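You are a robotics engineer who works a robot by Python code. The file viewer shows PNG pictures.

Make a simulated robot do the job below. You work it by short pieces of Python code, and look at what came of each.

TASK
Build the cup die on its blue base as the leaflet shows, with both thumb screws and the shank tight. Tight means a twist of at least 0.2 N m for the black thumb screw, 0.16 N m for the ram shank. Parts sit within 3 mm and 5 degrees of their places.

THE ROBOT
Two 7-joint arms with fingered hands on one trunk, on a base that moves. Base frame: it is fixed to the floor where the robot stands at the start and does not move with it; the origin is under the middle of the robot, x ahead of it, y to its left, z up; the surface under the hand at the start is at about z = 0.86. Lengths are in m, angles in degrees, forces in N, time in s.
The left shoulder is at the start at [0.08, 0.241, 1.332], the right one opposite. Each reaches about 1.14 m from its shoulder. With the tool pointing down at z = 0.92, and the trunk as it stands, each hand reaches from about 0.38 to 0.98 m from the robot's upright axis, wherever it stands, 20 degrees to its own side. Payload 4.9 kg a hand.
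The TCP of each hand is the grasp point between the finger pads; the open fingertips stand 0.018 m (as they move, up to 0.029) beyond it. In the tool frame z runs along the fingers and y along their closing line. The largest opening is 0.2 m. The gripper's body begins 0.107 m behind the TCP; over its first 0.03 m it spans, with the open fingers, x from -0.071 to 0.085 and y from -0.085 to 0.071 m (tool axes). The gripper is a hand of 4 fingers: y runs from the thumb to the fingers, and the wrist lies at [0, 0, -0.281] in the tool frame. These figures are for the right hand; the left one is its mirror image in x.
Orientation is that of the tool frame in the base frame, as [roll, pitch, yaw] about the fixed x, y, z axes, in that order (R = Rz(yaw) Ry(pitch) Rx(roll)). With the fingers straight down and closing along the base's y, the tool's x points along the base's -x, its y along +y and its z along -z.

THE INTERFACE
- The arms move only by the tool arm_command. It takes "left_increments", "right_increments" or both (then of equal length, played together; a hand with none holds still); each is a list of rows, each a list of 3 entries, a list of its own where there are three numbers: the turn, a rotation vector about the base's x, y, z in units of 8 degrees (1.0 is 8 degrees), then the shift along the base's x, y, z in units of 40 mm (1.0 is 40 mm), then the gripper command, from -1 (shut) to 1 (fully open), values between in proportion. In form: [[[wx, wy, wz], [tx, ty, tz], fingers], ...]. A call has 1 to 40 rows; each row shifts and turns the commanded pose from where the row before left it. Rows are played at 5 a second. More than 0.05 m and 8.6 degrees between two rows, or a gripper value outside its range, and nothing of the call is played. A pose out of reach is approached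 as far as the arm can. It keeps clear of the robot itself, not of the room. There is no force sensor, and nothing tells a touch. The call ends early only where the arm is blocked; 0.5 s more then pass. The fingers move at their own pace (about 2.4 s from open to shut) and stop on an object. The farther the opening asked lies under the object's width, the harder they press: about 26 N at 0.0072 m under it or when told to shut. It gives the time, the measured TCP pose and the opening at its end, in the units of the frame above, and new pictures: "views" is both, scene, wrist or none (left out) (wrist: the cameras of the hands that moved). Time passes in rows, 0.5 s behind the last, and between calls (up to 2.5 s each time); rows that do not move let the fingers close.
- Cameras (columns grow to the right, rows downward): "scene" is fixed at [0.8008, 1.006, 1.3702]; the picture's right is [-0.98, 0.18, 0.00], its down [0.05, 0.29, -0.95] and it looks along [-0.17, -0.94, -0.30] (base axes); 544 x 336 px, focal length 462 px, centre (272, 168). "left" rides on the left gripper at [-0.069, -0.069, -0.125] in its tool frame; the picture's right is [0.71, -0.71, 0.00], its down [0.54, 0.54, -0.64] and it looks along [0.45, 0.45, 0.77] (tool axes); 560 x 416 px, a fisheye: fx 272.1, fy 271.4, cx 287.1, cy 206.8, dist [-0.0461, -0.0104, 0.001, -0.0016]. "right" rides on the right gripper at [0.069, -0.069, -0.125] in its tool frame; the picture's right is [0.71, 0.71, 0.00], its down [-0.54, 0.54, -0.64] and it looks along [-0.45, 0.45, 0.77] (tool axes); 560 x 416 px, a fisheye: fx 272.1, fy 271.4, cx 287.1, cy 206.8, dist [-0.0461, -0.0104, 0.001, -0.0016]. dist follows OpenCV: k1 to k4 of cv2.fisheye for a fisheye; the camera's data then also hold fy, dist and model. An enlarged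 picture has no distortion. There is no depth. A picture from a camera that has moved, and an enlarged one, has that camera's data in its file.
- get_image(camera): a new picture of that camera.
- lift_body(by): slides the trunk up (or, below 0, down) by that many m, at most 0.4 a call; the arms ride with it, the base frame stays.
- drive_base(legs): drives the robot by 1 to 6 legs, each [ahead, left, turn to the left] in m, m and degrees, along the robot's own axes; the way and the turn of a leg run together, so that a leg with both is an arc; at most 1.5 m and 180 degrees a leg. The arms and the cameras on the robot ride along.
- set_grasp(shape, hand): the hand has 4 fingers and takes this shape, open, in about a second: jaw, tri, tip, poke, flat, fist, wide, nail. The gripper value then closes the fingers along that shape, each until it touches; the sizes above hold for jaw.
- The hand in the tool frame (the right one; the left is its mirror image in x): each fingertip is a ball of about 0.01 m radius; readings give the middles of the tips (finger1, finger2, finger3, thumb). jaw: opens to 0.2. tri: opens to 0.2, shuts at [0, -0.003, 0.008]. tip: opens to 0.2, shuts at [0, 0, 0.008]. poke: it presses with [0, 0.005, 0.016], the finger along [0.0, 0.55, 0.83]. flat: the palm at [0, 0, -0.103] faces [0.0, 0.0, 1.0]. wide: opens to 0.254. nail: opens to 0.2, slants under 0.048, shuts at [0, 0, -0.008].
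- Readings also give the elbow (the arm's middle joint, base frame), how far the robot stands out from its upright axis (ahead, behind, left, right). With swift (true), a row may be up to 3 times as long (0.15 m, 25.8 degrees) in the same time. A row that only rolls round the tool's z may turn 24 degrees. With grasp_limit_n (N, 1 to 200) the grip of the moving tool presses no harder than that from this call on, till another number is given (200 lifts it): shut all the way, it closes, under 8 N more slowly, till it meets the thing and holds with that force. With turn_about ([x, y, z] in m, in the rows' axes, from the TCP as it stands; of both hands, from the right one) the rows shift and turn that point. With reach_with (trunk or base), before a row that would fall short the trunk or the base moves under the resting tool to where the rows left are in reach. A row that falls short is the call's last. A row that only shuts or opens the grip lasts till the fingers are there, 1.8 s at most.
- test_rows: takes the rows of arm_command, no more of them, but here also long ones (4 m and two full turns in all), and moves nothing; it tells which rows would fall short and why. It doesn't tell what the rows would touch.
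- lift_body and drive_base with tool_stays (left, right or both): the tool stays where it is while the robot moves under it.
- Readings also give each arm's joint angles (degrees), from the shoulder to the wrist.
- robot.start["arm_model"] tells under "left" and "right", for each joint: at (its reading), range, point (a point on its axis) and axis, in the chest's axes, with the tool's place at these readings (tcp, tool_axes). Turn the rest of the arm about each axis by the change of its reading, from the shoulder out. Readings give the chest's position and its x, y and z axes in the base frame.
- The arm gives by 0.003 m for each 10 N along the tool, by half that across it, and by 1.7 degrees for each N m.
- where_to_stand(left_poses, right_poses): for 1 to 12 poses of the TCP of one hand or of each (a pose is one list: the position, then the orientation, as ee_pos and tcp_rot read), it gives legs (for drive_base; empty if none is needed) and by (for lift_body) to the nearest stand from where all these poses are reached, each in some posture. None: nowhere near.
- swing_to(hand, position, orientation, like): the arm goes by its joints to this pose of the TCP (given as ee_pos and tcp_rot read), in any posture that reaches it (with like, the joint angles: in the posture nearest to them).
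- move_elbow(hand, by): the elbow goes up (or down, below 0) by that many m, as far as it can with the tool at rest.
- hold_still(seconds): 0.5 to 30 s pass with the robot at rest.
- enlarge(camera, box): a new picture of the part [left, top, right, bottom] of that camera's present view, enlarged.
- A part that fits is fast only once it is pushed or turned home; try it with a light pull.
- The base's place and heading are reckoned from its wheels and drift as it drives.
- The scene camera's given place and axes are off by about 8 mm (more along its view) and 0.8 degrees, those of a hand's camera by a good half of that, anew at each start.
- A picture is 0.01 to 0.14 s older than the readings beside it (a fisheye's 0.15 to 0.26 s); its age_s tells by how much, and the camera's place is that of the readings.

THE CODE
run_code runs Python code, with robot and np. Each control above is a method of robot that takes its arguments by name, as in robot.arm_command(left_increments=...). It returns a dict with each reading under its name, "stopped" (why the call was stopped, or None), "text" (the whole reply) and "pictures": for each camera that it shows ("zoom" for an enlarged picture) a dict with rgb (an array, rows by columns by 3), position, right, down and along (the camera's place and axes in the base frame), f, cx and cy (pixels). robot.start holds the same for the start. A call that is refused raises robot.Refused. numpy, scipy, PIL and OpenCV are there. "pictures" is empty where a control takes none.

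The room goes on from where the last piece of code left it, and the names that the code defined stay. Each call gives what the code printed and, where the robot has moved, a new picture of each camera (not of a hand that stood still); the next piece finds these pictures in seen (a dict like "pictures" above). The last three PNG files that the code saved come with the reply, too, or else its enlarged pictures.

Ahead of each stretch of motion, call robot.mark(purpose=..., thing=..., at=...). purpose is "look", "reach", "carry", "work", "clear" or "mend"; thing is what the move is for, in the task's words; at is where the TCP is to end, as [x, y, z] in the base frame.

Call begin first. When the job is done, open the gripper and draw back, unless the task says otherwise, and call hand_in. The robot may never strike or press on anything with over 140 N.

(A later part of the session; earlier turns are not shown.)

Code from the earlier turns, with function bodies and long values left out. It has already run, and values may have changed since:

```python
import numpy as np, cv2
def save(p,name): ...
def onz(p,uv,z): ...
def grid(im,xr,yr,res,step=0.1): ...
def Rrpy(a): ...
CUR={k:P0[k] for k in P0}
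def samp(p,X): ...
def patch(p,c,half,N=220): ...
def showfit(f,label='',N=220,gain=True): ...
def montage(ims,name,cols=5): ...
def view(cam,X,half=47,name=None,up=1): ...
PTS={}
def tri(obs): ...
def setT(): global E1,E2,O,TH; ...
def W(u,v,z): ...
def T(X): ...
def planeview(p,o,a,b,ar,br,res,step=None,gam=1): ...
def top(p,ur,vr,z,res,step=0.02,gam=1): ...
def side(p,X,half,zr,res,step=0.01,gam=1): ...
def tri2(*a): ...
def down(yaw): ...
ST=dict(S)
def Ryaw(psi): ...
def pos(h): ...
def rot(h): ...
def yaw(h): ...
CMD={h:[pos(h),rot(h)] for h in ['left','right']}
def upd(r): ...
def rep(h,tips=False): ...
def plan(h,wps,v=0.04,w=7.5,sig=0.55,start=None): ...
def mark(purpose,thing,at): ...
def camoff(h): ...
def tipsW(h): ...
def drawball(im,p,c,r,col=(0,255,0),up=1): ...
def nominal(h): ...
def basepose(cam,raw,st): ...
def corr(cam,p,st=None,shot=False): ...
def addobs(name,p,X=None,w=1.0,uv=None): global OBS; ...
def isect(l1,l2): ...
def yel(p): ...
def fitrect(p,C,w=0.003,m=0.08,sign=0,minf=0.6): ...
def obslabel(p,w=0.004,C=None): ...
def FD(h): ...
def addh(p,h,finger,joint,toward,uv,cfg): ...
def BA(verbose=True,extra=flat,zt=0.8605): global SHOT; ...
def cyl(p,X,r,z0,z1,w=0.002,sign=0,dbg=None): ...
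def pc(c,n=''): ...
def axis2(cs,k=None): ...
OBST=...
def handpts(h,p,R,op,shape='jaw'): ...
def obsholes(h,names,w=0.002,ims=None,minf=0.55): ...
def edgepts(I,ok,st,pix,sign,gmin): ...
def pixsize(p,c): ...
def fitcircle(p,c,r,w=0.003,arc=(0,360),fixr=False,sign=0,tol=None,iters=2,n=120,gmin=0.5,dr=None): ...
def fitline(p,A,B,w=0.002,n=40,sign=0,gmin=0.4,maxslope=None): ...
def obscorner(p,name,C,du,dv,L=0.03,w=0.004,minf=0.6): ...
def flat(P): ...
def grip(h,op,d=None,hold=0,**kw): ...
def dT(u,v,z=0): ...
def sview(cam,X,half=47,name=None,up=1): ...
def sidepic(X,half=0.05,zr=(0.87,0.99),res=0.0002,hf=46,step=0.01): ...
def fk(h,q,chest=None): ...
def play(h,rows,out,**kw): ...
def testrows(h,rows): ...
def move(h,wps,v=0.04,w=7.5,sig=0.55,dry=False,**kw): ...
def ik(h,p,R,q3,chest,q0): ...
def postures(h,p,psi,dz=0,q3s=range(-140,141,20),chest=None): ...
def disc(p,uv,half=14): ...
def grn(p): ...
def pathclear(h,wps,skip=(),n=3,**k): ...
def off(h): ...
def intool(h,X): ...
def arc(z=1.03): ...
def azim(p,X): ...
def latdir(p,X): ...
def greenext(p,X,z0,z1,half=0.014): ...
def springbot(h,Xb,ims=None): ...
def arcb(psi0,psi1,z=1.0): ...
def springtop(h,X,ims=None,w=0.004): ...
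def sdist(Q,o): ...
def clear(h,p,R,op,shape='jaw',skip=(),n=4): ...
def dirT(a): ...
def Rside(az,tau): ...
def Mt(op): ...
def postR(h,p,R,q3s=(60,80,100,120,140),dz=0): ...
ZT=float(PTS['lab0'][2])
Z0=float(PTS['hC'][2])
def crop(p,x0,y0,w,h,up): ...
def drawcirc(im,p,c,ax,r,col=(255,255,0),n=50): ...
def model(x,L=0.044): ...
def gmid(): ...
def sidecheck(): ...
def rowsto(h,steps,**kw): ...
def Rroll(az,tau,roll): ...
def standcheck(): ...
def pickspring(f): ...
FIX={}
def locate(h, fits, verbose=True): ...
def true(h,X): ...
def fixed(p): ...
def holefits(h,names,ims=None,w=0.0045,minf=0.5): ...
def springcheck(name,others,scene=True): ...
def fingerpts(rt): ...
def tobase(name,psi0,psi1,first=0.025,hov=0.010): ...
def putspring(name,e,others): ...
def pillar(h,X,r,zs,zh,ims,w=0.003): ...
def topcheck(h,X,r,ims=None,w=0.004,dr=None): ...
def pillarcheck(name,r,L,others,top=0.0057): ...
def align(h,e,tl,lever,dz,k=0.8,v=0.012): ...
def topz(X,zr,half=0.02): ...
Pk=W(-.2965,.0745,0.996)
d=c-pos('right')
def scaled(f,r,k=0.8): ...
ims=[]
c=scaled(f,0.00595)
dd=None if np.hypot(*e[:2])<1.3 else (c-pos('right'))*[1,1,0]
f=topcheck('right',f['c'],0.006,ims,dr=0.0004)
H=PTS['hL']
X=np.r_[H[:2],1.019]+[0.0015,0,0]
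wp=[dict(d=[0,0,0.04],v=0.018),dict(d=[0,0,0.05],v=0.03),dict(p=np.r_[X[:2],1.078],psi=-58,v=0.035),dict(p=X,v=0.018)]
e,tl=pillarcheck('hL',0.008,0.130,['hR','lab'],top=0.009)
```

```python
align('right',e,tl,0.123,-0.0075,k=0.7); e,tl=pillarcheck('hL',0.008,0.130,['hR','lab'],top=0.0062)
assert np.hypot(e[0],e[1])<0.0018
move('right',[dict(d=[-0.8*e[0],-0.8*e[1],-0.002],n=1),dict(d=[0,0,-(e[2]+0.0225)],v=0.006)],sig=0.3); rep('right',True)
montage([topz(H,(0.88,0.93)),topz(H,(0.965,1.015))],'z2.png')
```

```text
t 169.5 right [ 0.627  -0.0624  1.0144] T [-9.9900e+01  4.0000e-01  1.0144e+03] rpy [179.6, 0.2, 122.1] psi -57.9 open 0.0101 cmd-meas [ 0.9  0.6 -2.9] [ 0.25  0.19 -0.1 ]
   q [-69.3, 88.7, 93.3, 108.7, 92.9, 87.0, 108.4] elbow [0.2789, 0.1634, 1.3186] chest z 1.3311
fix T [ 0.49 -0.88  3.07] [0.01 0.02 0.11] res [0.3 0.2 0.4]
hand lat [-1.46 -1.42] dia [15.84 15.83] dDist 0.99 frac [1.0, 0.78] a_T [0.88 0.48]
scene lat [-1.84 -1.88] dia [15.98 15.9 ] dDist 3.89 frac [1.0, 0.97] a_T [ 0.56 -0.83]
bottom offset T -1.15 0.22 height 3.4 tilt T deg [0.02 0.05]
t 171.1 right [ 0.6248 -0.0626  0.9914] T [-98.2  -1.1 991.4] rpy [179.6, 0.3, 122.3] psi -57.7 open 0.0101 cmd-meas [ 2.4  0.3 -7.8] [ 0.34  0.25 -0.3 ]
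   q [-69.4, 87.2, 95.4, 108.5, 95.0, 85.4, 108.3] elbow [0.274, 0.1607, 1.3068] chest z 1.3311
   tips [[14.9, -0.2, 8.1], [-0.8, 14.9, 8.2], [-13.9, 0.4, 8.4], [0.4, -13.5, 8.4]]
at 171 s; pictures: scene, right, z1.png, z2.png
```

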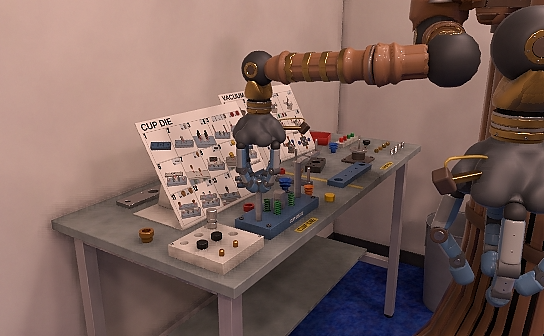

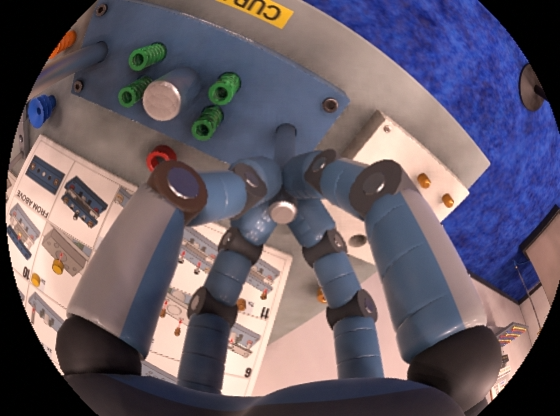

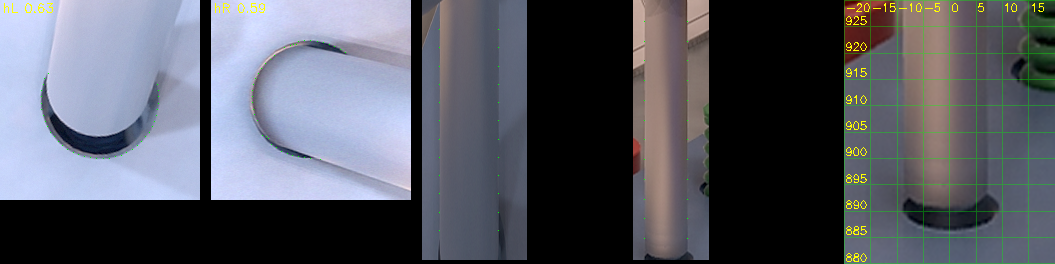

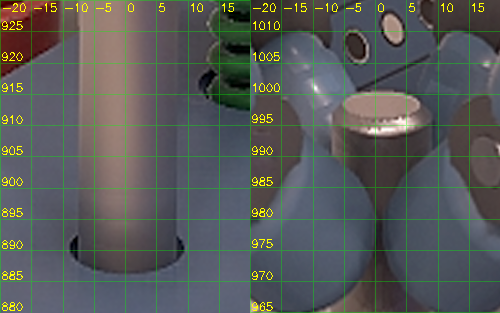

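```python
move('right',[dict(d=[0,0,0.003],n=1)],sig=0.2)
mark('clear','thin guide pillar',pos('right')+[0,0,0.05]); grip('right',0.036); OBST['pilL']=('c',-.1,0,.008,.998)
ps=view('scene',W(-.015,.108,0.877),45); f=fitcircle(ps,W(-.015,.108,0.8765),0.0155,0.008,dr=0.001); print(T(f['c'])*1e3,f['r']*2e3,f['frac']); C1=f['c']
t=T(C1); OBST['col1']=('c',t[0],t[1],.016,.8765)
print([(psi,clear('right',np.r_[C1[:2],ZT+0.0195],psi,0.044,'jaw',['col1','table'],2)) for psi in (-98,-88.6,-78)])
wp=[dict(d=[0,0,0.045],v=0.025),dict(p=np.r_[C1[:2],1.03]+[0.002,0,0],psi=-88.6,g=0.046),dict(p=np.r_[C1[:2],0.915]+[0.002,0,0],v=0.03)]
assert pathclear('right',wp)>3; mark('reach','large red stop collar',np.r_[C1[:2],0.88]); move('right',wp); rep('right',True)
ims=[]; locate('right',holefits('right',['lab','hL','hR'],ims)); f=topcheck('right',C1-FIX[('right',ST['time'])][:3],0.0156,ims,0.005); fi=topcheck('right',f['c'],0.0111,ims,0.003,dr=0.001); print(T(true('right',f['c']))*1e3)
ims.append(topz(C1,(0.855,0.895),0.025)); montage(ims,'z1.png')
```

```text
[ -7.26892281 102.26892358 876.5       ] 29.04987064142394 0.4583333333333333
[(-98, [(-8.3, 'base', 'th'), (3.9, 'leaflet', 'f2')]), (-88.6, [(-3.3, 'base', 'f1'), (8.7, 'leaflet', 'f3')]), (-78, [(-8.7, 'base', 'f1'), (3.3, 'leaflet', 'f3')])]
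clear [(9.1, 'pilL', 'f1'), (17.9, 'base', 'f1'), (23.5, 'col1', 'th')]
t 176.4 right [ 0.6377 -0.2004  0.9169] T [ -7.4 103.3 916.9] rpy [-180.0, 0.3, 91.5] psi -88.5 open 0.0457 cmd-meas [ 1.2  0.7 -1.9] [ 0.3   0.01 -0.1 ]
   q [-55.9, 82.3, 101.1, 108.3, 101.0, 81.8, 124.5] elbow [0.364, 0.1015, 1.2671] chest z 1.3326
   tips [[32.3, -0.6, 7.4], [0.1, 32.3, 8.5], [-31.9, -0.2, 8.1], [0.1, -32.4, 7.0]]
fix T [0.35 0.74 6.69] [0.01 0.02 0.04] res [0.1 0.2]
top [ -2.54  99.88 869.81] dia 31.72 0.85 tool [-0.72 -5.86 47.1 ]
top [ -2.53  99.64 869.81] dia 20.75 1.0 tool [-0.56 -6.04 47.1 ]
[ -2.18614152 100.60589149 876.50153948]
at 176 s; pictures: scene, right, z1.png
```

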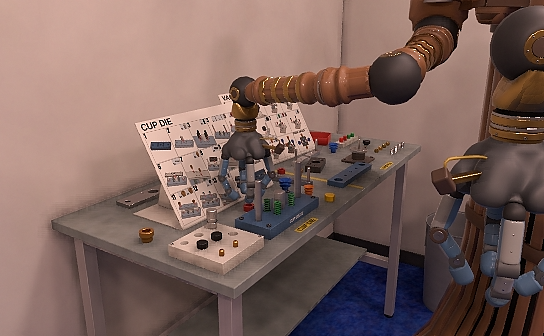

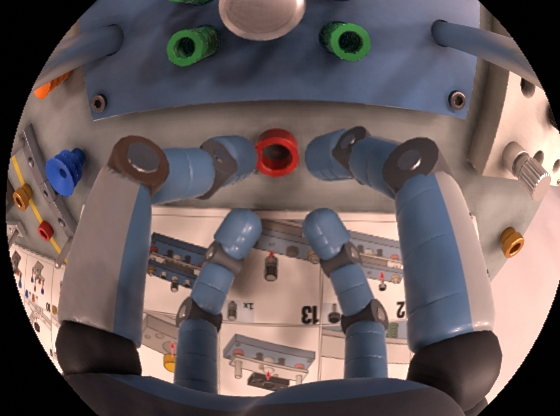

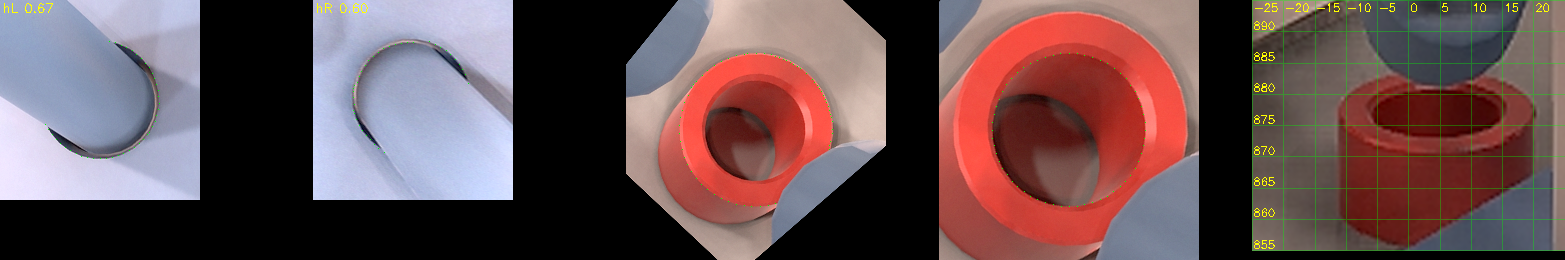

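```python
ims=[]
for k in ['sBL','sBR']:
    X=np.r_[PTS[k][:2],0.9225]; f=fitcircle(view('right',X,35),X,0.0086,0.005,dr=0.0006); print(k,((T(f['c'])-T(X))*1e3).round(1),round(f['r']*2e3,2),round(f['frac'],2)); ims.append(showfit(f,k,200))
for u in (-0.118,0.118):
    X=W(u,0.042,Z0+0.004); f=fitcircle(view('right',X,30),X,0.006,0.006,dr=0.001); print((T(f['c'])*1e3).round(1),round(f['r']*2e3,2),round(f['frac'],2)); ims.append(showfit(f,'screw',200))
p=view('right',W(0,0.054,Z0),120); l=fitline(p,W(-0.1,0.055,Z0),W(0.1,0.055,Z0),0.006); print('back edge',T(l['A'])*1e3,T(l['B'])*1e3,l['frac'])
montage(ims,'z1.png')
p=view('scene',pos('right')+[0,0,-0.01],45); im=cv2.resize(p['rgb'],None,fx=2,fy=2,interpolation=cv2.INTER_CUBIC)
for c in tipsW('right'): drawball(im,p,c,0.0105,up=2)
save(im,'z2.png')
```

```text
sBL [ 0.9 -1.3  0. ] 16.83 0.97
sBR [-4.3 -1.3  0. ] 16.75 1.0
[-112.3   39.8  894.4] 11.93 0.97
[116.8  44.8 894.4] 11.73 0.23
back edge [-100.           52.0613506   890.38149703] [100.          52.05590585 890.38149703] 0.9
at 176 s; pictures: z1.png, z2.png
```

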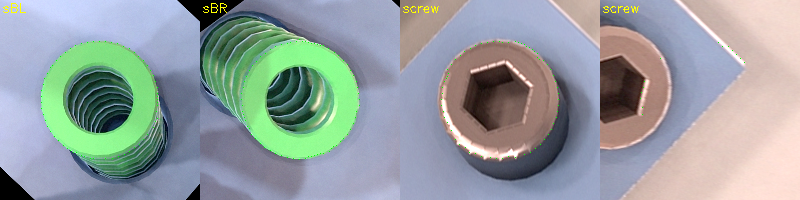

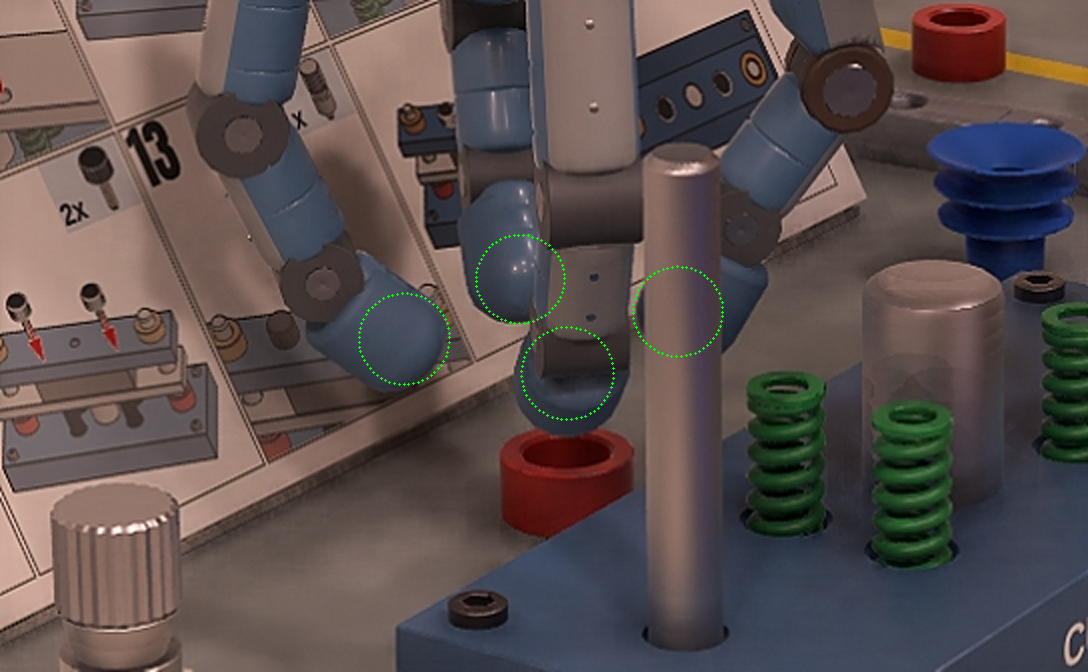

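```python
upd(robot.hold_still(seconds=0.5)); rep('right'); r=robot.get_image(camera='right'); CUR['right']=r['pictures']['right']; print(CUR['right']['age_s'])
ims=[]; locate('right',holefits('right',['hL','hR'],ims))
for k in ['sBL','sBR']:
    X=np.r_[PTS[k][:2],0.9225]; f=fitcircle(view('right',X,35),X,0.0087,0.005,dr=0.0006); print(k,((T(f['c'])-T(X))*1e3).round(1),round(f['r']*2e3,2),round(f['frac'],2))
C1=W(-.002,.1005,0.8765); f=topcheck('right',C1,0.0158,ims,0.004); print(T(true('right',f['c']))*1e3)
montage(ims,'z1.png')
```

```text
t 176.9 right [ 0.6376 -0.2003  0.9172] T [ -7.4 103.2 917.2] rpy [179.9, 0.3, 91.6] psi -88.4 open 0.0457 cmd-meas [ 1.3  0.6 -2.2] [ 0.3   0.11 -0.2 ]
   q [-56.0, 82.3, 101.1, 108.4, 101.1, 81.7, 124.5] elbow [0.361, 0.1021, 1.2651] chest z 1.3325
0.239
fix T [0.1  0.72 0.68] [0.   0.   0.01] res [0. 0.]
sBL [-0.1 -1.   0. ] 17.74 1.0
sBR [-1.6 -0.9  0. ] 17.66 1.0
top [ -2.31  99.53 876.5 ] dia 31.64 0.82 tool [-0.75 -6.25 40.69]
[ -2.20925645 100.24592645 877.18385091]
at 177 s; pictures: scene, z1.png
```

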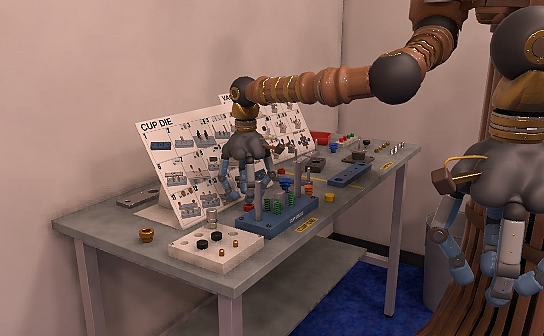

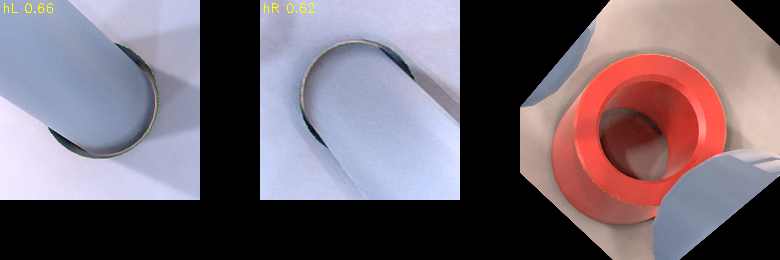

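```python
def move(h,wps,v=0.04,w=7.5,sig=0.55,dry=False,settle=0,**kw):
    rows,out=plan(h,wps,v,w,sig); t=testrows(h,rows)
    if dry: print(len(rows),t); return
    if not t.startswith('every row'): raise RuntimeError(t)
    for i in range(settle): rows.append([[0,0,0],[0,0,0],rows[-1][2]]); out.append(out[-1])
    return play(h,rows,out,**kw)
C1=W(-.0022,.1003,0.8765); OBST['col1']=('c',-.0022,.1003,.016,.8765); OBST['base']=('b',-.130,.130,-.054,.054,Z0)
X=W(-.0022,.1058,ZT+0.019); print(clear('right',X,-88.6,0.044,'jaw',n=5)); d=X-true('right',pos('right'))
move('right',[dict(d=[d[0],d[1],-0.012],g=0.043,n=1),dict(d=[0,0,d[2]+0.012],v=0.010)],settle=1,grasp_limit_n=12); rep('right',True)
ims=[]; locate('right',holefits('right',['hL','hR'])); print(T(true('right',pos('right')))*1e3); f=topcheck('right',C1,0.0158,ims,0.004)
montage([view('right',pos('right')+[0,0,-0.005],85)['rgb'],sidepic(C1,0.06,(0.85,0.95),0.00018)],'z1.png')
```

```text
[(0.3, 'table', 'f1'), (1.0, 'base', 'f1'), (1.9, 'col1', 'f1'), (5.4, 'leaflet', 'f3'), (19.9, 'sBR', 'th')]
t 178.2 right [ 0.635  -0.2058  0.8799] T [ -1.6 105.1 879.9] rpy [179.9, 0.3, 91.6] psi -88.4 open 0.0433 cmd-meas [ 1.7  1.1 -3.2] [ 0.3   0.11 -0.2 ]
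   q [-55.5, 79.7, 103.6, 107.2, 104.2, 80.0, 124.3] elbow [0.3623, 0.0959, 1.2403] chest z 1.3305
   tips [[31.6, -0.5, 8.2], [0.2, 31.4, 7.4], [-31.4, -0.5, 8.4], [0.3, -30.8, 8.5]]
fix T [-0.05  0.54  0.69] [ 0.    0.   -0.01] res [0. 0.]
[ -1.65052064 105.64663206 880.59359683]
top [ -1.82  99.52 876.5 ] dia 31.57 1.0 tool [ 4.13 -3.78  3.37]
at 178 s; pictures: scene, right, z1.png
```

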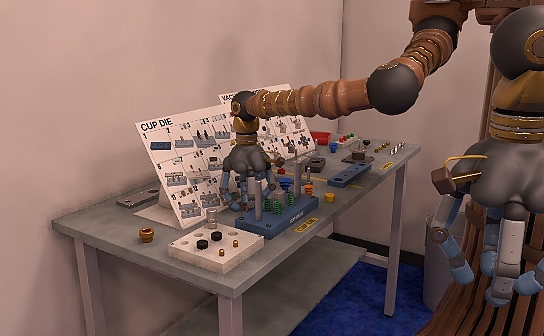

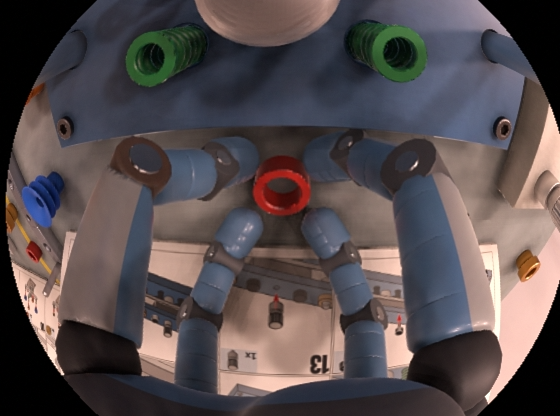

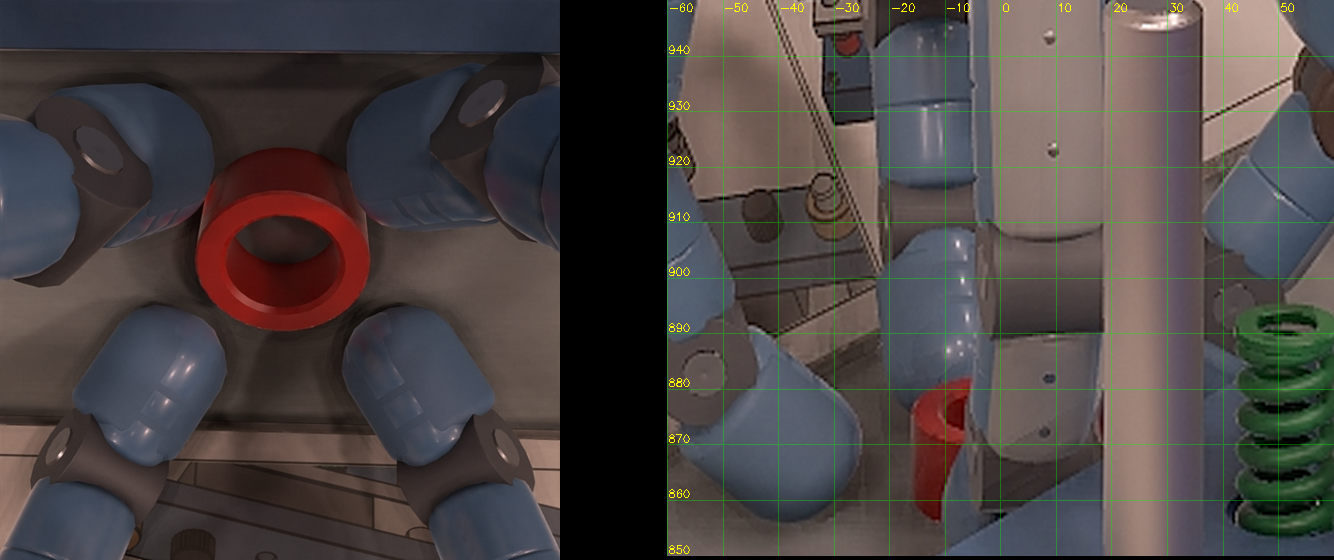

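```python
rowsto('right',[(dT(0,-0.002),0.038),(dT(0,-0.002),0.033),([0,0,0],0.020),([0,0,0],0.020)]); rep('right',True)
ims=[]; f=topcheck('right',C1+[0,0,0.001],0.0158,ims,0.005)
montage([view('right',pos('right')+[0,0,-0.005],85)['rgb'],sidepic(C1,0.06,(0.85,0.95),0.00018)],'z1.png')
```

```text
t 179.4 right [ 0.6315 -0.203   0.8792] T [ -1.2 100.6 879.2] rpy [179.9, 0.3, 91.6] psi -88.4 open 0.0402 cmd-meas [ 2.3  1.  -2.5] [ 0.3   0.11 -0.2 ]
   q [-56.0, 79.8, 103.8, 107.7, 104.2, 79.9, 124.3] elbow [0.3602, 0.0997, 1.2419] chest z 1.3305
   tips [[23.6, 0.8, 3.9], [-0.5, 20.7, 4.5], [-22.8, -0.8, 4.5], [0.1, -24.0, 6.1]]
top [-5.100e-01  9.945e+01  8.775e+02] dia 31.35 0.65 tool [ 0.36 -1.34  1.7 ]
at 179 s; pictures: scene, right, z1.png
```

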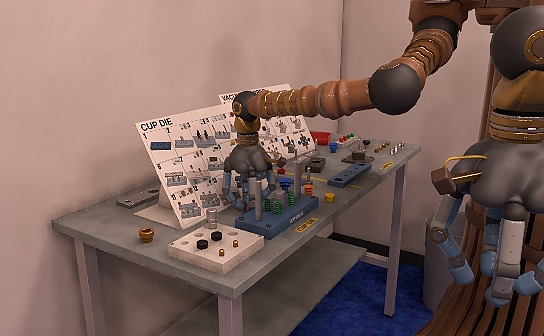

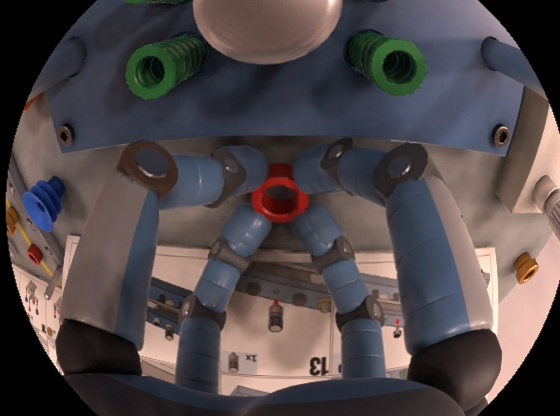

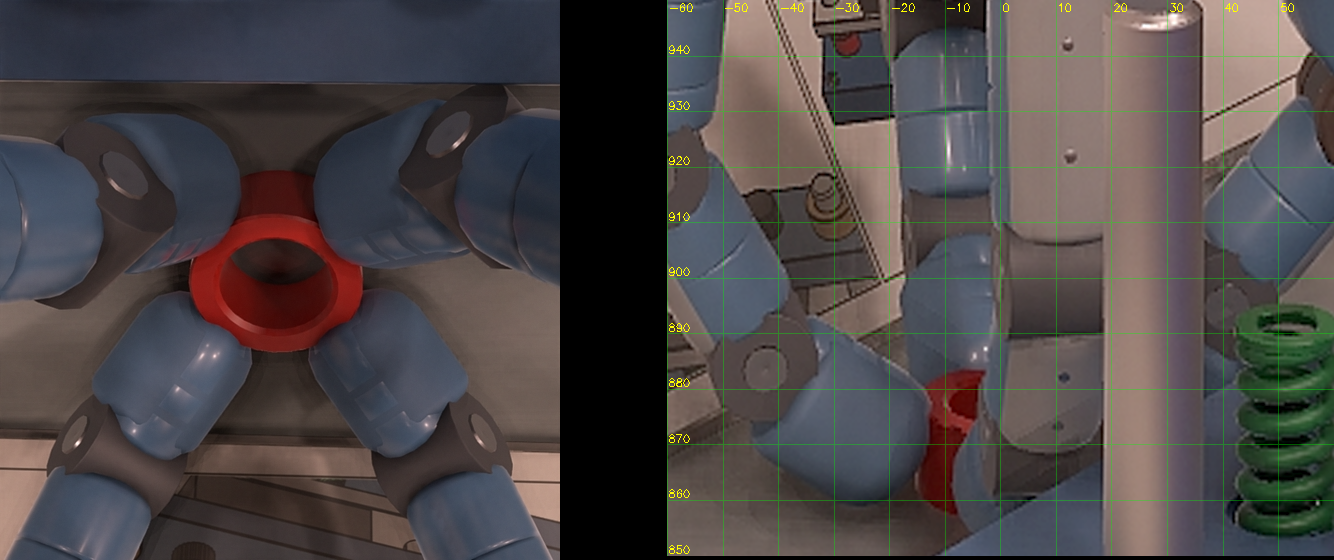

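```python
del OBST['col1']; mark('carry','large red stop collar',W(0.1,0,Z0+0.018))
move('right',[dict(d=dT(0,0.002,0.04),v=0.012)],settle=1); rep('right',True)
ims=[]; f=topcheck('right',pos('right')+[0,0,-0.001],0.0158,ims,0.005); assert f['frac']>0.5
X=np.r_[PTS['hR'][:2],0.998+0.018+0.010]+[0.0015,0.0005,-0.002]
wp=[dict(p=W(0.01,0.09,1.0),v=0.03),dict(p=W(0.045,0.05,1.05),v=0.03),dict(p=X+[0,0,0.022],v=0.03),dict(p=X,v=0.012)]
assert pathclear('right',wp)>5; move('right',wp,settle=1); rep('right',True)
ims=[]; f=topcheck('right',pos('right')+[0,0,-0.001],0.0158,ims,0.005)
montage([view('right',pos('right')+[0,0,-0.015],60)['rgb'],sidepic(PTS['hR'],0.04,(0.97,1.05),0.000143,step=0.005)],'z1.png')
```

```text
t 181.0 right [ 0.6339 -0.2048  0.9194] T [ -1.6 103.6 919.4] rpy [179.9, 0.3, 91.6] psi -88.4 open 0.039 cmd-meas [ 1.4  1.5 -2.7] [ 0.3   0.11 -0.2 ]
   q [-56.0, 82.7, 101.0, 109.4, 100.8, 81.9, 123.6] elbow [0.3621, 0.1036, 1.2675] chest z 1.3305
   tips [[21.6, 0.4, 5.3], [-0.1, 21.2, 5.4], [-23.0, -0.4, 4.5], [-0.4, -24.0, 6.5]]
top [-6.7000e-01  1.0089e+02  9.1840e+02] dia 31.43 0.68 tool [ 1.31 -2.56  0.99]
clear [(9.3, 'pilR', 'th'), (32.4, 'base', 'f1'), (34.2, 'sBL', 'f1')]
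t 183.5 right [ 0.4891 -0.2068  1.0257] T [9.9800e+01 2.0000e-01 1.0257e+03] rpy [179.9, 0.3, 91.6] psi -88.4 open 0.039 cmd-meas [ 1.5  0.7 -1.7] [ 0.3   0.11 -0.2 ]
   q [-67.5, 88.8, 93.7, 135.1, 93.6, 88.0, 110.8] elbow [0.2902, 0.1553, 1.3244] chest z 1.3351
   tips [[21.6, 0.4, 5.3], [0.1, 21.9, 5.6], [-23.0, -0.4, 4.5], [0.3, -24.1, 6.3]]
top [ 100.71   -2.36 1024.7 ] dia 31.39 0.67 tool [ 1.18 -2.45  0.99]
at 184 s; pictures: scene, right, z1.png
```

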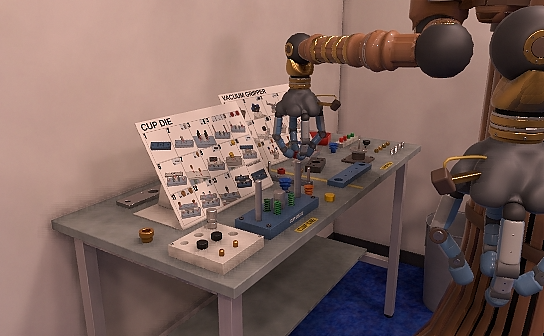

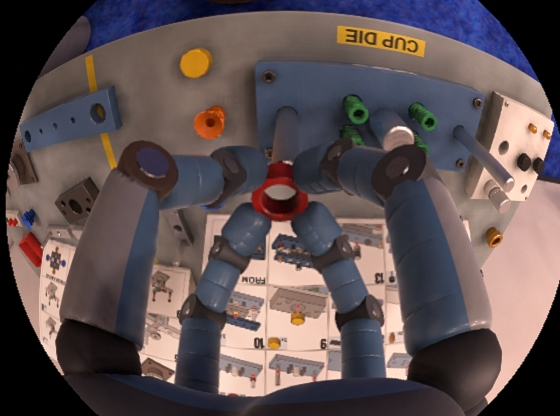

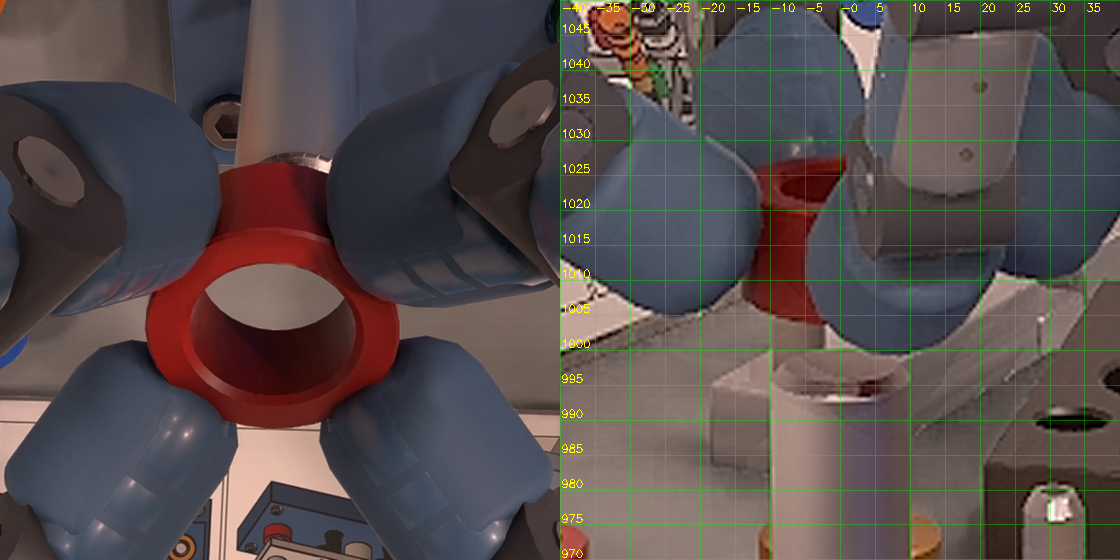

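```python
def piltop(h,name,r,ims,zh=(0.93,0.98),zs=(0.93,0.992)):
    H=PTS[name]; ph=fixed(view(h,np.r_[H[:2],np.mean(zh)],50)); ch=cyl(ph,H,r,zh[0],zh[1],0.0025,dbg=ims); pc(ch,'hand')
    cs=cyl(view('scene',np.r_[H[:2],np.mean(zs)],45),H,r,zs[0],zs[1],0.002,dbg=ims); pc(cs,'scene')
    L=[c for c in (ch,cs) if c is not None and min(c['frac'])>0.45 and abs(c['dia'].mean()-2*r)<0.0006]
    A=np.array([c['a'][:2] for c in L]+[[.15,0],[0,.15]]); b=np.array([c['lat'][1] for c in L]+[0,0]); xy=H[:2]+np.linalg.lstsq(A,b,rcond=None)[0]
    print('pillar top T',(T(np.r_[xy,0])[:2]*1e3).round(2),len(L)); return np.r_[xy,0.998]
def ringcheck(name,rp,ro,hh,others,ztool=0.001):
    h='right'; ims=[]; locate(h,holefits(h,others)); P=piltop(h,name,rp,ims)
    f=topcheck(h,pos(h)-[0,0,ztool],ro,ims,0.005); Xb=f['c']-[0,0,hh]; p=view(h,Xb,35); a0=azim(p,Xb); fb=fitcircle(p,Xb,ro,0.002,arc=(a0-28,a0+28),fixr=True)
    if fb: print('bottom-top',((T(fb['c'])-T(f['c']))[:2]*1e3).round(2),round(fb['frac'],2)); ims.append(showfit(fb,'bot',260))
    e=true(h,Xb)-P; print('offset T',round(e@E1*1e3,2),round(e@E2*1e3,2),'height',round(e[2]*1e3,1),'scene lat',round(e@latdir(CUR['scene'],P)*1e3,2))
    ims.append(side(view('scene',P,45),P,0.024,(0.985,1.03),0.000173,0.005,0.8)); montage(ims,'z1.png'); return e
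e=ringcheck('hR',0.010,0.0158,0.016,['lab','hR','hL'])
move('right',[dict(d=[-0.85*e[0],-0.85*e[1],-(e[2]-0.003)],v=0.008)],sig=0.3,settle=1); rep('right')
e=ringcheck('hR',0.010,0.0158,0.016,['lab','hR','hL'])
```

```text
fix T [ 1.48 -0.7   4.02] [0.05 0.03 0.05] res [0.5 0.4 0.3 0.5 0.1 0.6]
hand lat [-0.28 -0.02] dia [20.14 19.63] dDist 0.55 frac [0.65, 1.0] a_T [ 1.   -0.02]
scene lat [0.15 0.13] dia [19.99 20.02] dDist -0.58 frac [1.0, 0.88] a_T [ 0.49 -0.87]
pillar top T [99.63 -0.11] 2
top [ 100.71   -2.36 1024.7 ] dia 31.39 0.67 tool [ 1.18 -2.45  0.99]
bottom-top [-0.04  0.93] 0.91
offset T 2.56 -2.96 height 14.7 scene lat 3.84
t 184.6 right [ 0.4928 -0.2066  1.0153] T [  97.1    2.7 1015.3] rpy [179.9, 0.3, 91.6] psi -88.4 open 0.0392 cmd-meas [ 1.1  0.4 -3. ] [ 0.3   0.11 -0.2 ]
   q [-67.2, 88.2, 95.1, 134.4, 95.1, 87.4, 111.1] elbow [0.2918, 0.1555, 1.3146] chest z 1.3351
fix T [ 0.25 -0.17  0.68] [ 0.03  0.04 -0.01] res [0.3 0.3 0.2 0.5 0.1 0.6]
hand lat [-0.27  0.03] dia [20.1  19.44] dDist 1.08 frac [0.57, 0.78] a_T [ 1.   -0.07]
scene lat [ 0.12 -0.05] dia [20.08 19.92] dDist -0.01 frac [1.0, 0.9] a_T [ 0.49 -0.87]
pillar top T [99.68  0.12] 2
top [9.7870e+01 6.0000e-02 1.0143e+03] dia 31.35 0.67 tool [ 1.37 -2.43  0.99]
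bottom-top [0.04 0.97] 0.91
offset T -1.55 -0.24 height 1.0 scene lat -0.55
at 185 s; pictures: scene, right, z1.png
```

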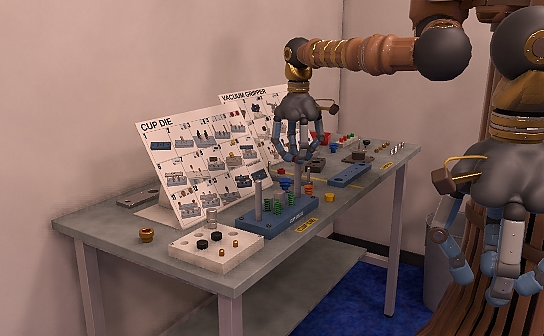

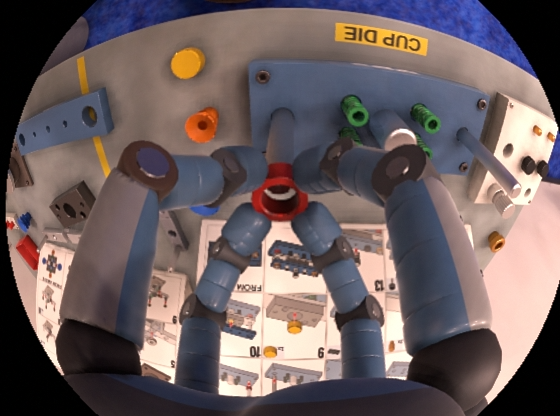

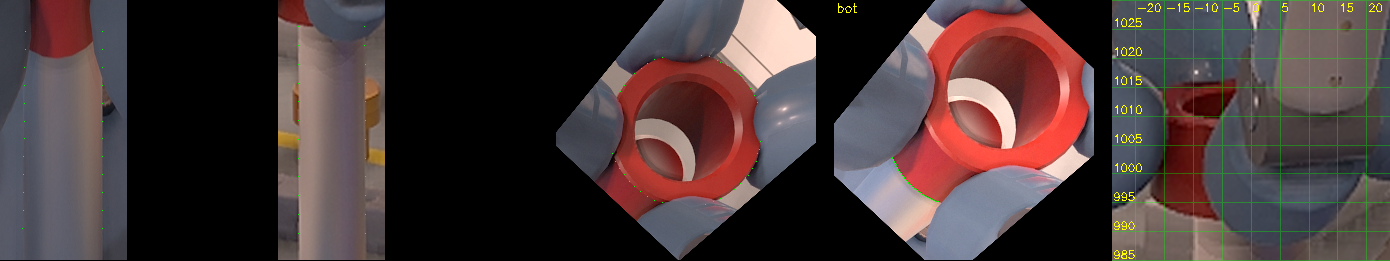

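```python
import inspect
rep('right',True)
```

```text
t 184.6 right [ 0.4928 -0.2066  1.0153] T [  97.1    2.7 1015.3] rpy [179.9, 0.3, 91.6] psi -88.4 open 0.0392 cmd-meas [ 1.1  0.4 -3. ] [ 0.3   0.11 -0.2 ]
   q [-67.2, 88.2, 95.1, 134.4, 95.1, 87.4, 111.1] elbow [0.2918, 0.1555, 1.3146] chest z 1.3351
   tips [[21.6, 0.4, 5.3], [0.1, 21.9, 5.6], [-23.0, -0.4, 4.5], [0.3, -24.1, 6.3]]
at 185 s; pictures: none, as the robot has not moved
```

```python
h='right'
mark('carry','large red stop collar',[0.4891,-0.2066,0.908])
move(h,[dict(d=dT(0.0013,0,-0.003),v=0.004)],sig=0.3,settle=1); rep(h,True)
e=ringcheck('hR',0.010,0.016,0.016,['lab'])
```

```text
t 185.3 right [ 0.4922 -0.2084  1.0122] T [  98.8    3.5 1012.2] rpy [179.9, 0.3, 91.6] psi -88.4 open 0.0392 cmd-meas [ 0.8  1.2 -2.9] [ 0.3   0.11 -0.2 ]
   q [-67.0, 88.0, 95.4, 134.3, 95.4, 87.3, 110.9] elbow [0.2928, 0.1528, 1.3147] chest z 1.3351
   tips [[21.6, 0.4, 5.3], [-1.1, 20.9, 4.6], [-23.0, -0.4, 4.5], [0.3, -24.1, 6.3]]
fix T [ 0.11 -1.33  1.9 ] [0.02 0.   0.03] res [0.1 0.2 0.  0.2]
hand lat [0.16 0.04] dia [19.68 20.11] dDist 0.49 frac [0.57, 0.82] a_T [ 1.   -0.05]
scene lat [-0.73 -1.77] dia [19.99 19.96] dDist 1.49 frac [1.0, 0.82] a_T [ 0.49 -0.87]
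pillar top T [99.76  2.08] 2
top [  99.67    1.09 1011.2 ] dia 31.39 0.67 tool [ 1.15 -2.33  0.99]
bottom-top [0.02 1.17] 0.9
offset T 0.02 -2.32 height -0.9 scene lat 2.04
at 185 s; pictures: scene, z1.png
```

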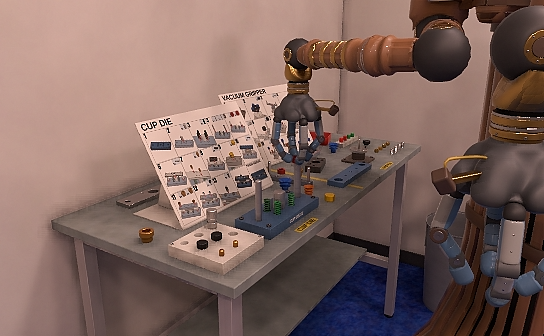

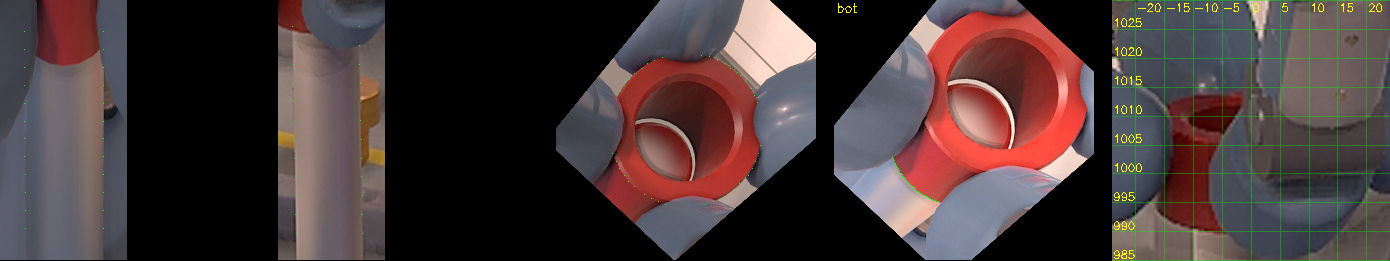

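```python
move(h,[dict(d=dT(0,0.0005,-0.004),v=0.006),dict(d=dT(0,0,-0.010),v=0.008)],sig=0.3,settle=1); rep(h,True)
ims=[]; f=topcheck(h,pos(h)-[0,0,0.001],0.016,ims,0.005)
P=np.r_[PTS['hR'][:2],0.998]
ims.append(side(view('scene',P,45),P,0.03,(0.965,1.025),0.00023,0.005,0.8)); montage(ims,'z1.png')
```

```text
t 186.3 right [ 0.4919 -0.209   0.9974] T [ 99.5   3.7 997.4] rpy [179.9, 0.3, 91.6] psi -88.4 open 0.0392 cmd-meas [ 1.5  1.5 -2.1] [ 0.3   0.11 -0.2 ]
   q [-67.0, 87.1, 97.3, 134.1, 97.3, 86.6, 111.0] elbow [0.29, 0.1553, 1.3062] chest z 1.3351
   tips [[21.6, 0.4, 5.3], [-0.3, 22.0, 5.6], [-23.0, -0.4, 4.5], [0.3, -24.1, 6.3]]
top [100.25   1.17 996.4 ] dia 31.37 0.66 tool [ 1.28 -2.37  0.99]
at 186 s; pictures: scene, right, z1.png
```

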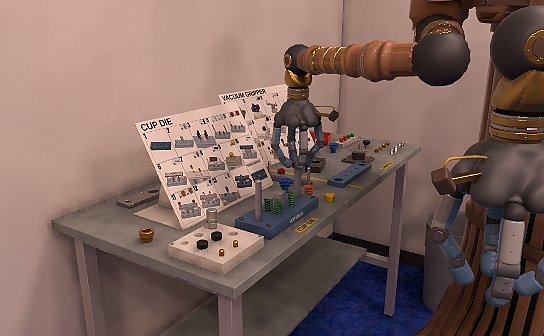

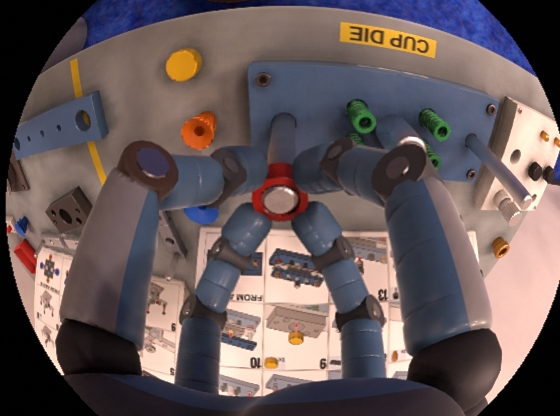

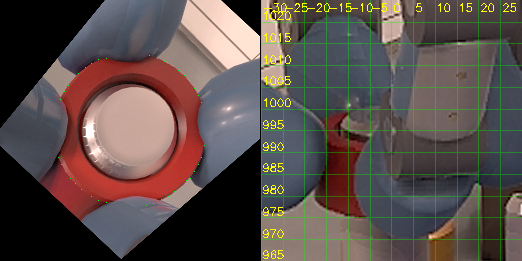

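```python
wps=[dict(d=dT(0,0,-0.080),v=0.025),dict(d=dT(0,0,-0.0105),v=0.008)]
pathclear(h,wps,skip=('pilR','base'),n=5)
move(h,wps,sig=0.4,settle=1); rep(h,True)
ims=[]; f=topcheck(h,pos(h)-[0,0,0.001],0.016,ims,0.005)
P=np.r_[PTS['hR'][:2],0.9]
ims.append(side(view('scene',P,45),P,0.03,(0.88,0.94),0.00023,0.005,0.8)); montage(ims,'z1.png')
```

```text
clear [(8.8, 'sFR', 'f1'), (13.5, 'sBR', 'f2'), (20.2, 'orangecup', 'th'), (25.5, 'table', 'f1'), (43.8, 'punch', 'f1')]
t 188.0 right [ 0.4914 -0.2073  0.9079] T [ 98.6   2.2 907.9] rpy [179.9, 0.2, 91.5] psi -88.5 open 0.0392 cmd-meas [ 2.  -0.2 -3.1] [ 0.2   0.11 -0.1 ]
   q [-66.8, 81.5, 107.2, 131.0, 108.0, 82.8, 111.8] elbow [0.2926, 0.1515, 1.2535] chest z 1.3319
   tips [[23.1, 0.9, 5.4], [-0.3, 22.0, 5.6], [-23.0, -0.4, 4.5], [0.3, -24.1, 6.3]]
top [ 9.898e+01 -5.800e-01  9.069e+02] dia 31.44 0.53 tool [ 1.7  -2.25  0.99]
at 188 s; pictures: scene, right, z1.png
```

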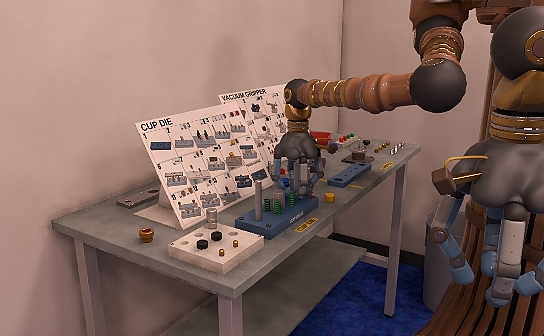

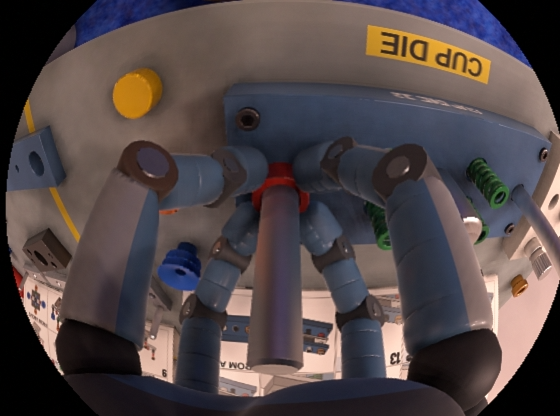

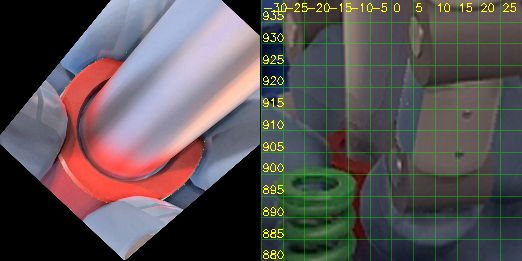

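```python
X=PTS['col2']
for ps in (-118,-103,-88.4,-73,-58):
    print(ps,clear(h,[X[0],X[1],0.880],ps,0.042,'jaw',skip=('col2','table')))
print(list(OBST.keys()))
print(OBST['pilR'],OBST['col2'])
```

```text
-118 [(-3.1, 'bush2', 'th'), (-1.3, 'bar1', 'f1'), (5.4, 'barpin2', 'f1'), (27.8, 'barpin3', 'f3')]
-103 [(1.8, 'bar1', 'f1'), (9.5, 'bush2', 'th'), (21.7, 'dieblock', 'th'), (23.7, 'barpin2', 'f1')]
-88.4 [(7.5, 'bar1', 'f1'), (17.7, 'bush2', 'f1'), (18.6, 'dieblock', 'th'), (37.9, 'leaflet2', 'f3')]
-73 [(3.6, 'bar1', 'f2'), (4.0, 'bush2', 'f1'), (24.4, 'barpin2', 'f2'), (25.3, 'dieblock', 'th')]
-58 [(-7.4, 'bush2', 'f1'), (-1.5, 'bar1', 'f2'), (6.1, 'barpin2', 'f2'), (28.4, 'leaflet2', 'f3')]
['shank', 'scrA', 'scrB', 'dowA', 'dowB', 'tray', 'base', 'table', 'bluecup', 'orangecup', 'punch', 'stand', 'disc', 'pin', 'bluecup2', 'knob', 'washer', 'buttons', 'st0', 'br0', 'st1', 'br1', 'st2', 'br2', 'st3', 'br3', 'barpin4', 'sFR', 'barpin1', 'barpin2', 'barpin3', 'bar1', 'bar2', 'col2', 'bush2', 'topplate', 'pad', 'dieblock', 'sBR', 'sBL', 'sFL', 'pilR', 'pilL']
('c', 0.1, 0, 0.01, 0.998) ('c', 0.333, 0.201, 0.014, 0.877)
at 188 s; pictures: none, as the robot has not moved
```

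```python
OBST['col1']=('c',0.1,0,0.016,0.907)
p0=CMD[h][0].copy()
mark('clear','large red stop collar',p0+[0,0,0.13])
wps=[dict(d=[0,0,0],g=0.046,n=1)]
grip(h,0.046); rep(h,True)
X=PTS['col2']
wps=[dict(d=[0,0,0.012],v=0.015),dict(d=[0,0,0.118],v=0.04)]
pathclear(h,wps,skip=('col1','base'))
w2=[dict(p=W(0.20,0.075,1.04)),dict(p=np.r_[X[:2]+[0.002,0.0005],0.975]),dict(p=np.r_[X[:2]+[0.002,0.0005],0.925],g=0.042,v=0.03)]
pathclear(h,wps+w2,skip=('col1','base'),n=6)
move(h,wps+w2,dry=True)
```

```text
t 189.3 right [ 0.4914 -0.2075  0.9066] T [ 98.7   2.3 906.6] rpy [179.9, 0.3, 91.6] psi -88.4 open 0.0458 cmd-meas [ 2.  -0.  -1.8] [ 0.3   0.11 -0.2 ]
   q [-66.9, 81.4, 107.3, 131.0, 108.2, 82.6, 111.9] elbow [0.2886, 0.1474, 1.2504] chest z 1.3319
   tips [[25.6, -0.5, 4.6], [1.0, 25.4, 4.9], [-25.4, 0.1, 4.8], [0.1, -27.9, 5.6]]
clear [(8.0, 'pilR', 'th'), (8.2, 'sFR', 'f1'), (13.4, 'sBR', 'f2')]
clear [(8.0, 'pilR', 'th'), (8.4, 'sFR', 'f1'), (13.4, 'sBR', 'f2'), (20.3, 'orangecup', 'th'), (31.3, 'leaflet', 'f2'), (32.5, 'col2', 'f2')]
15 every row is in reach
at 189 s; pictures: scene, right
```

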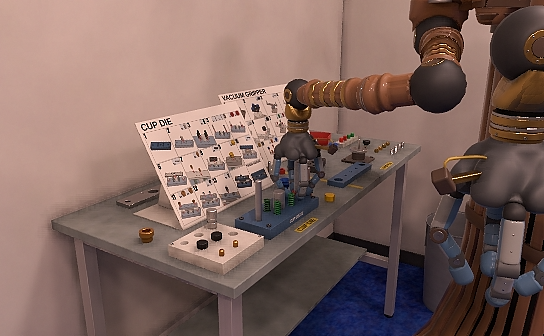

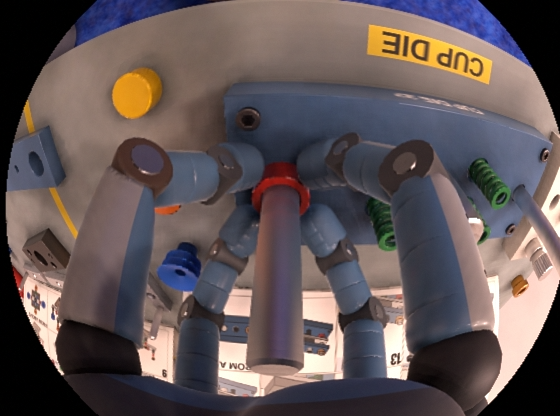

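```python
p=view(h,pos(h),45); save(p['rgb'],'z1.png') if 'save' in globals() else None
```

```text
at 189 s; pictures: z1.png
```

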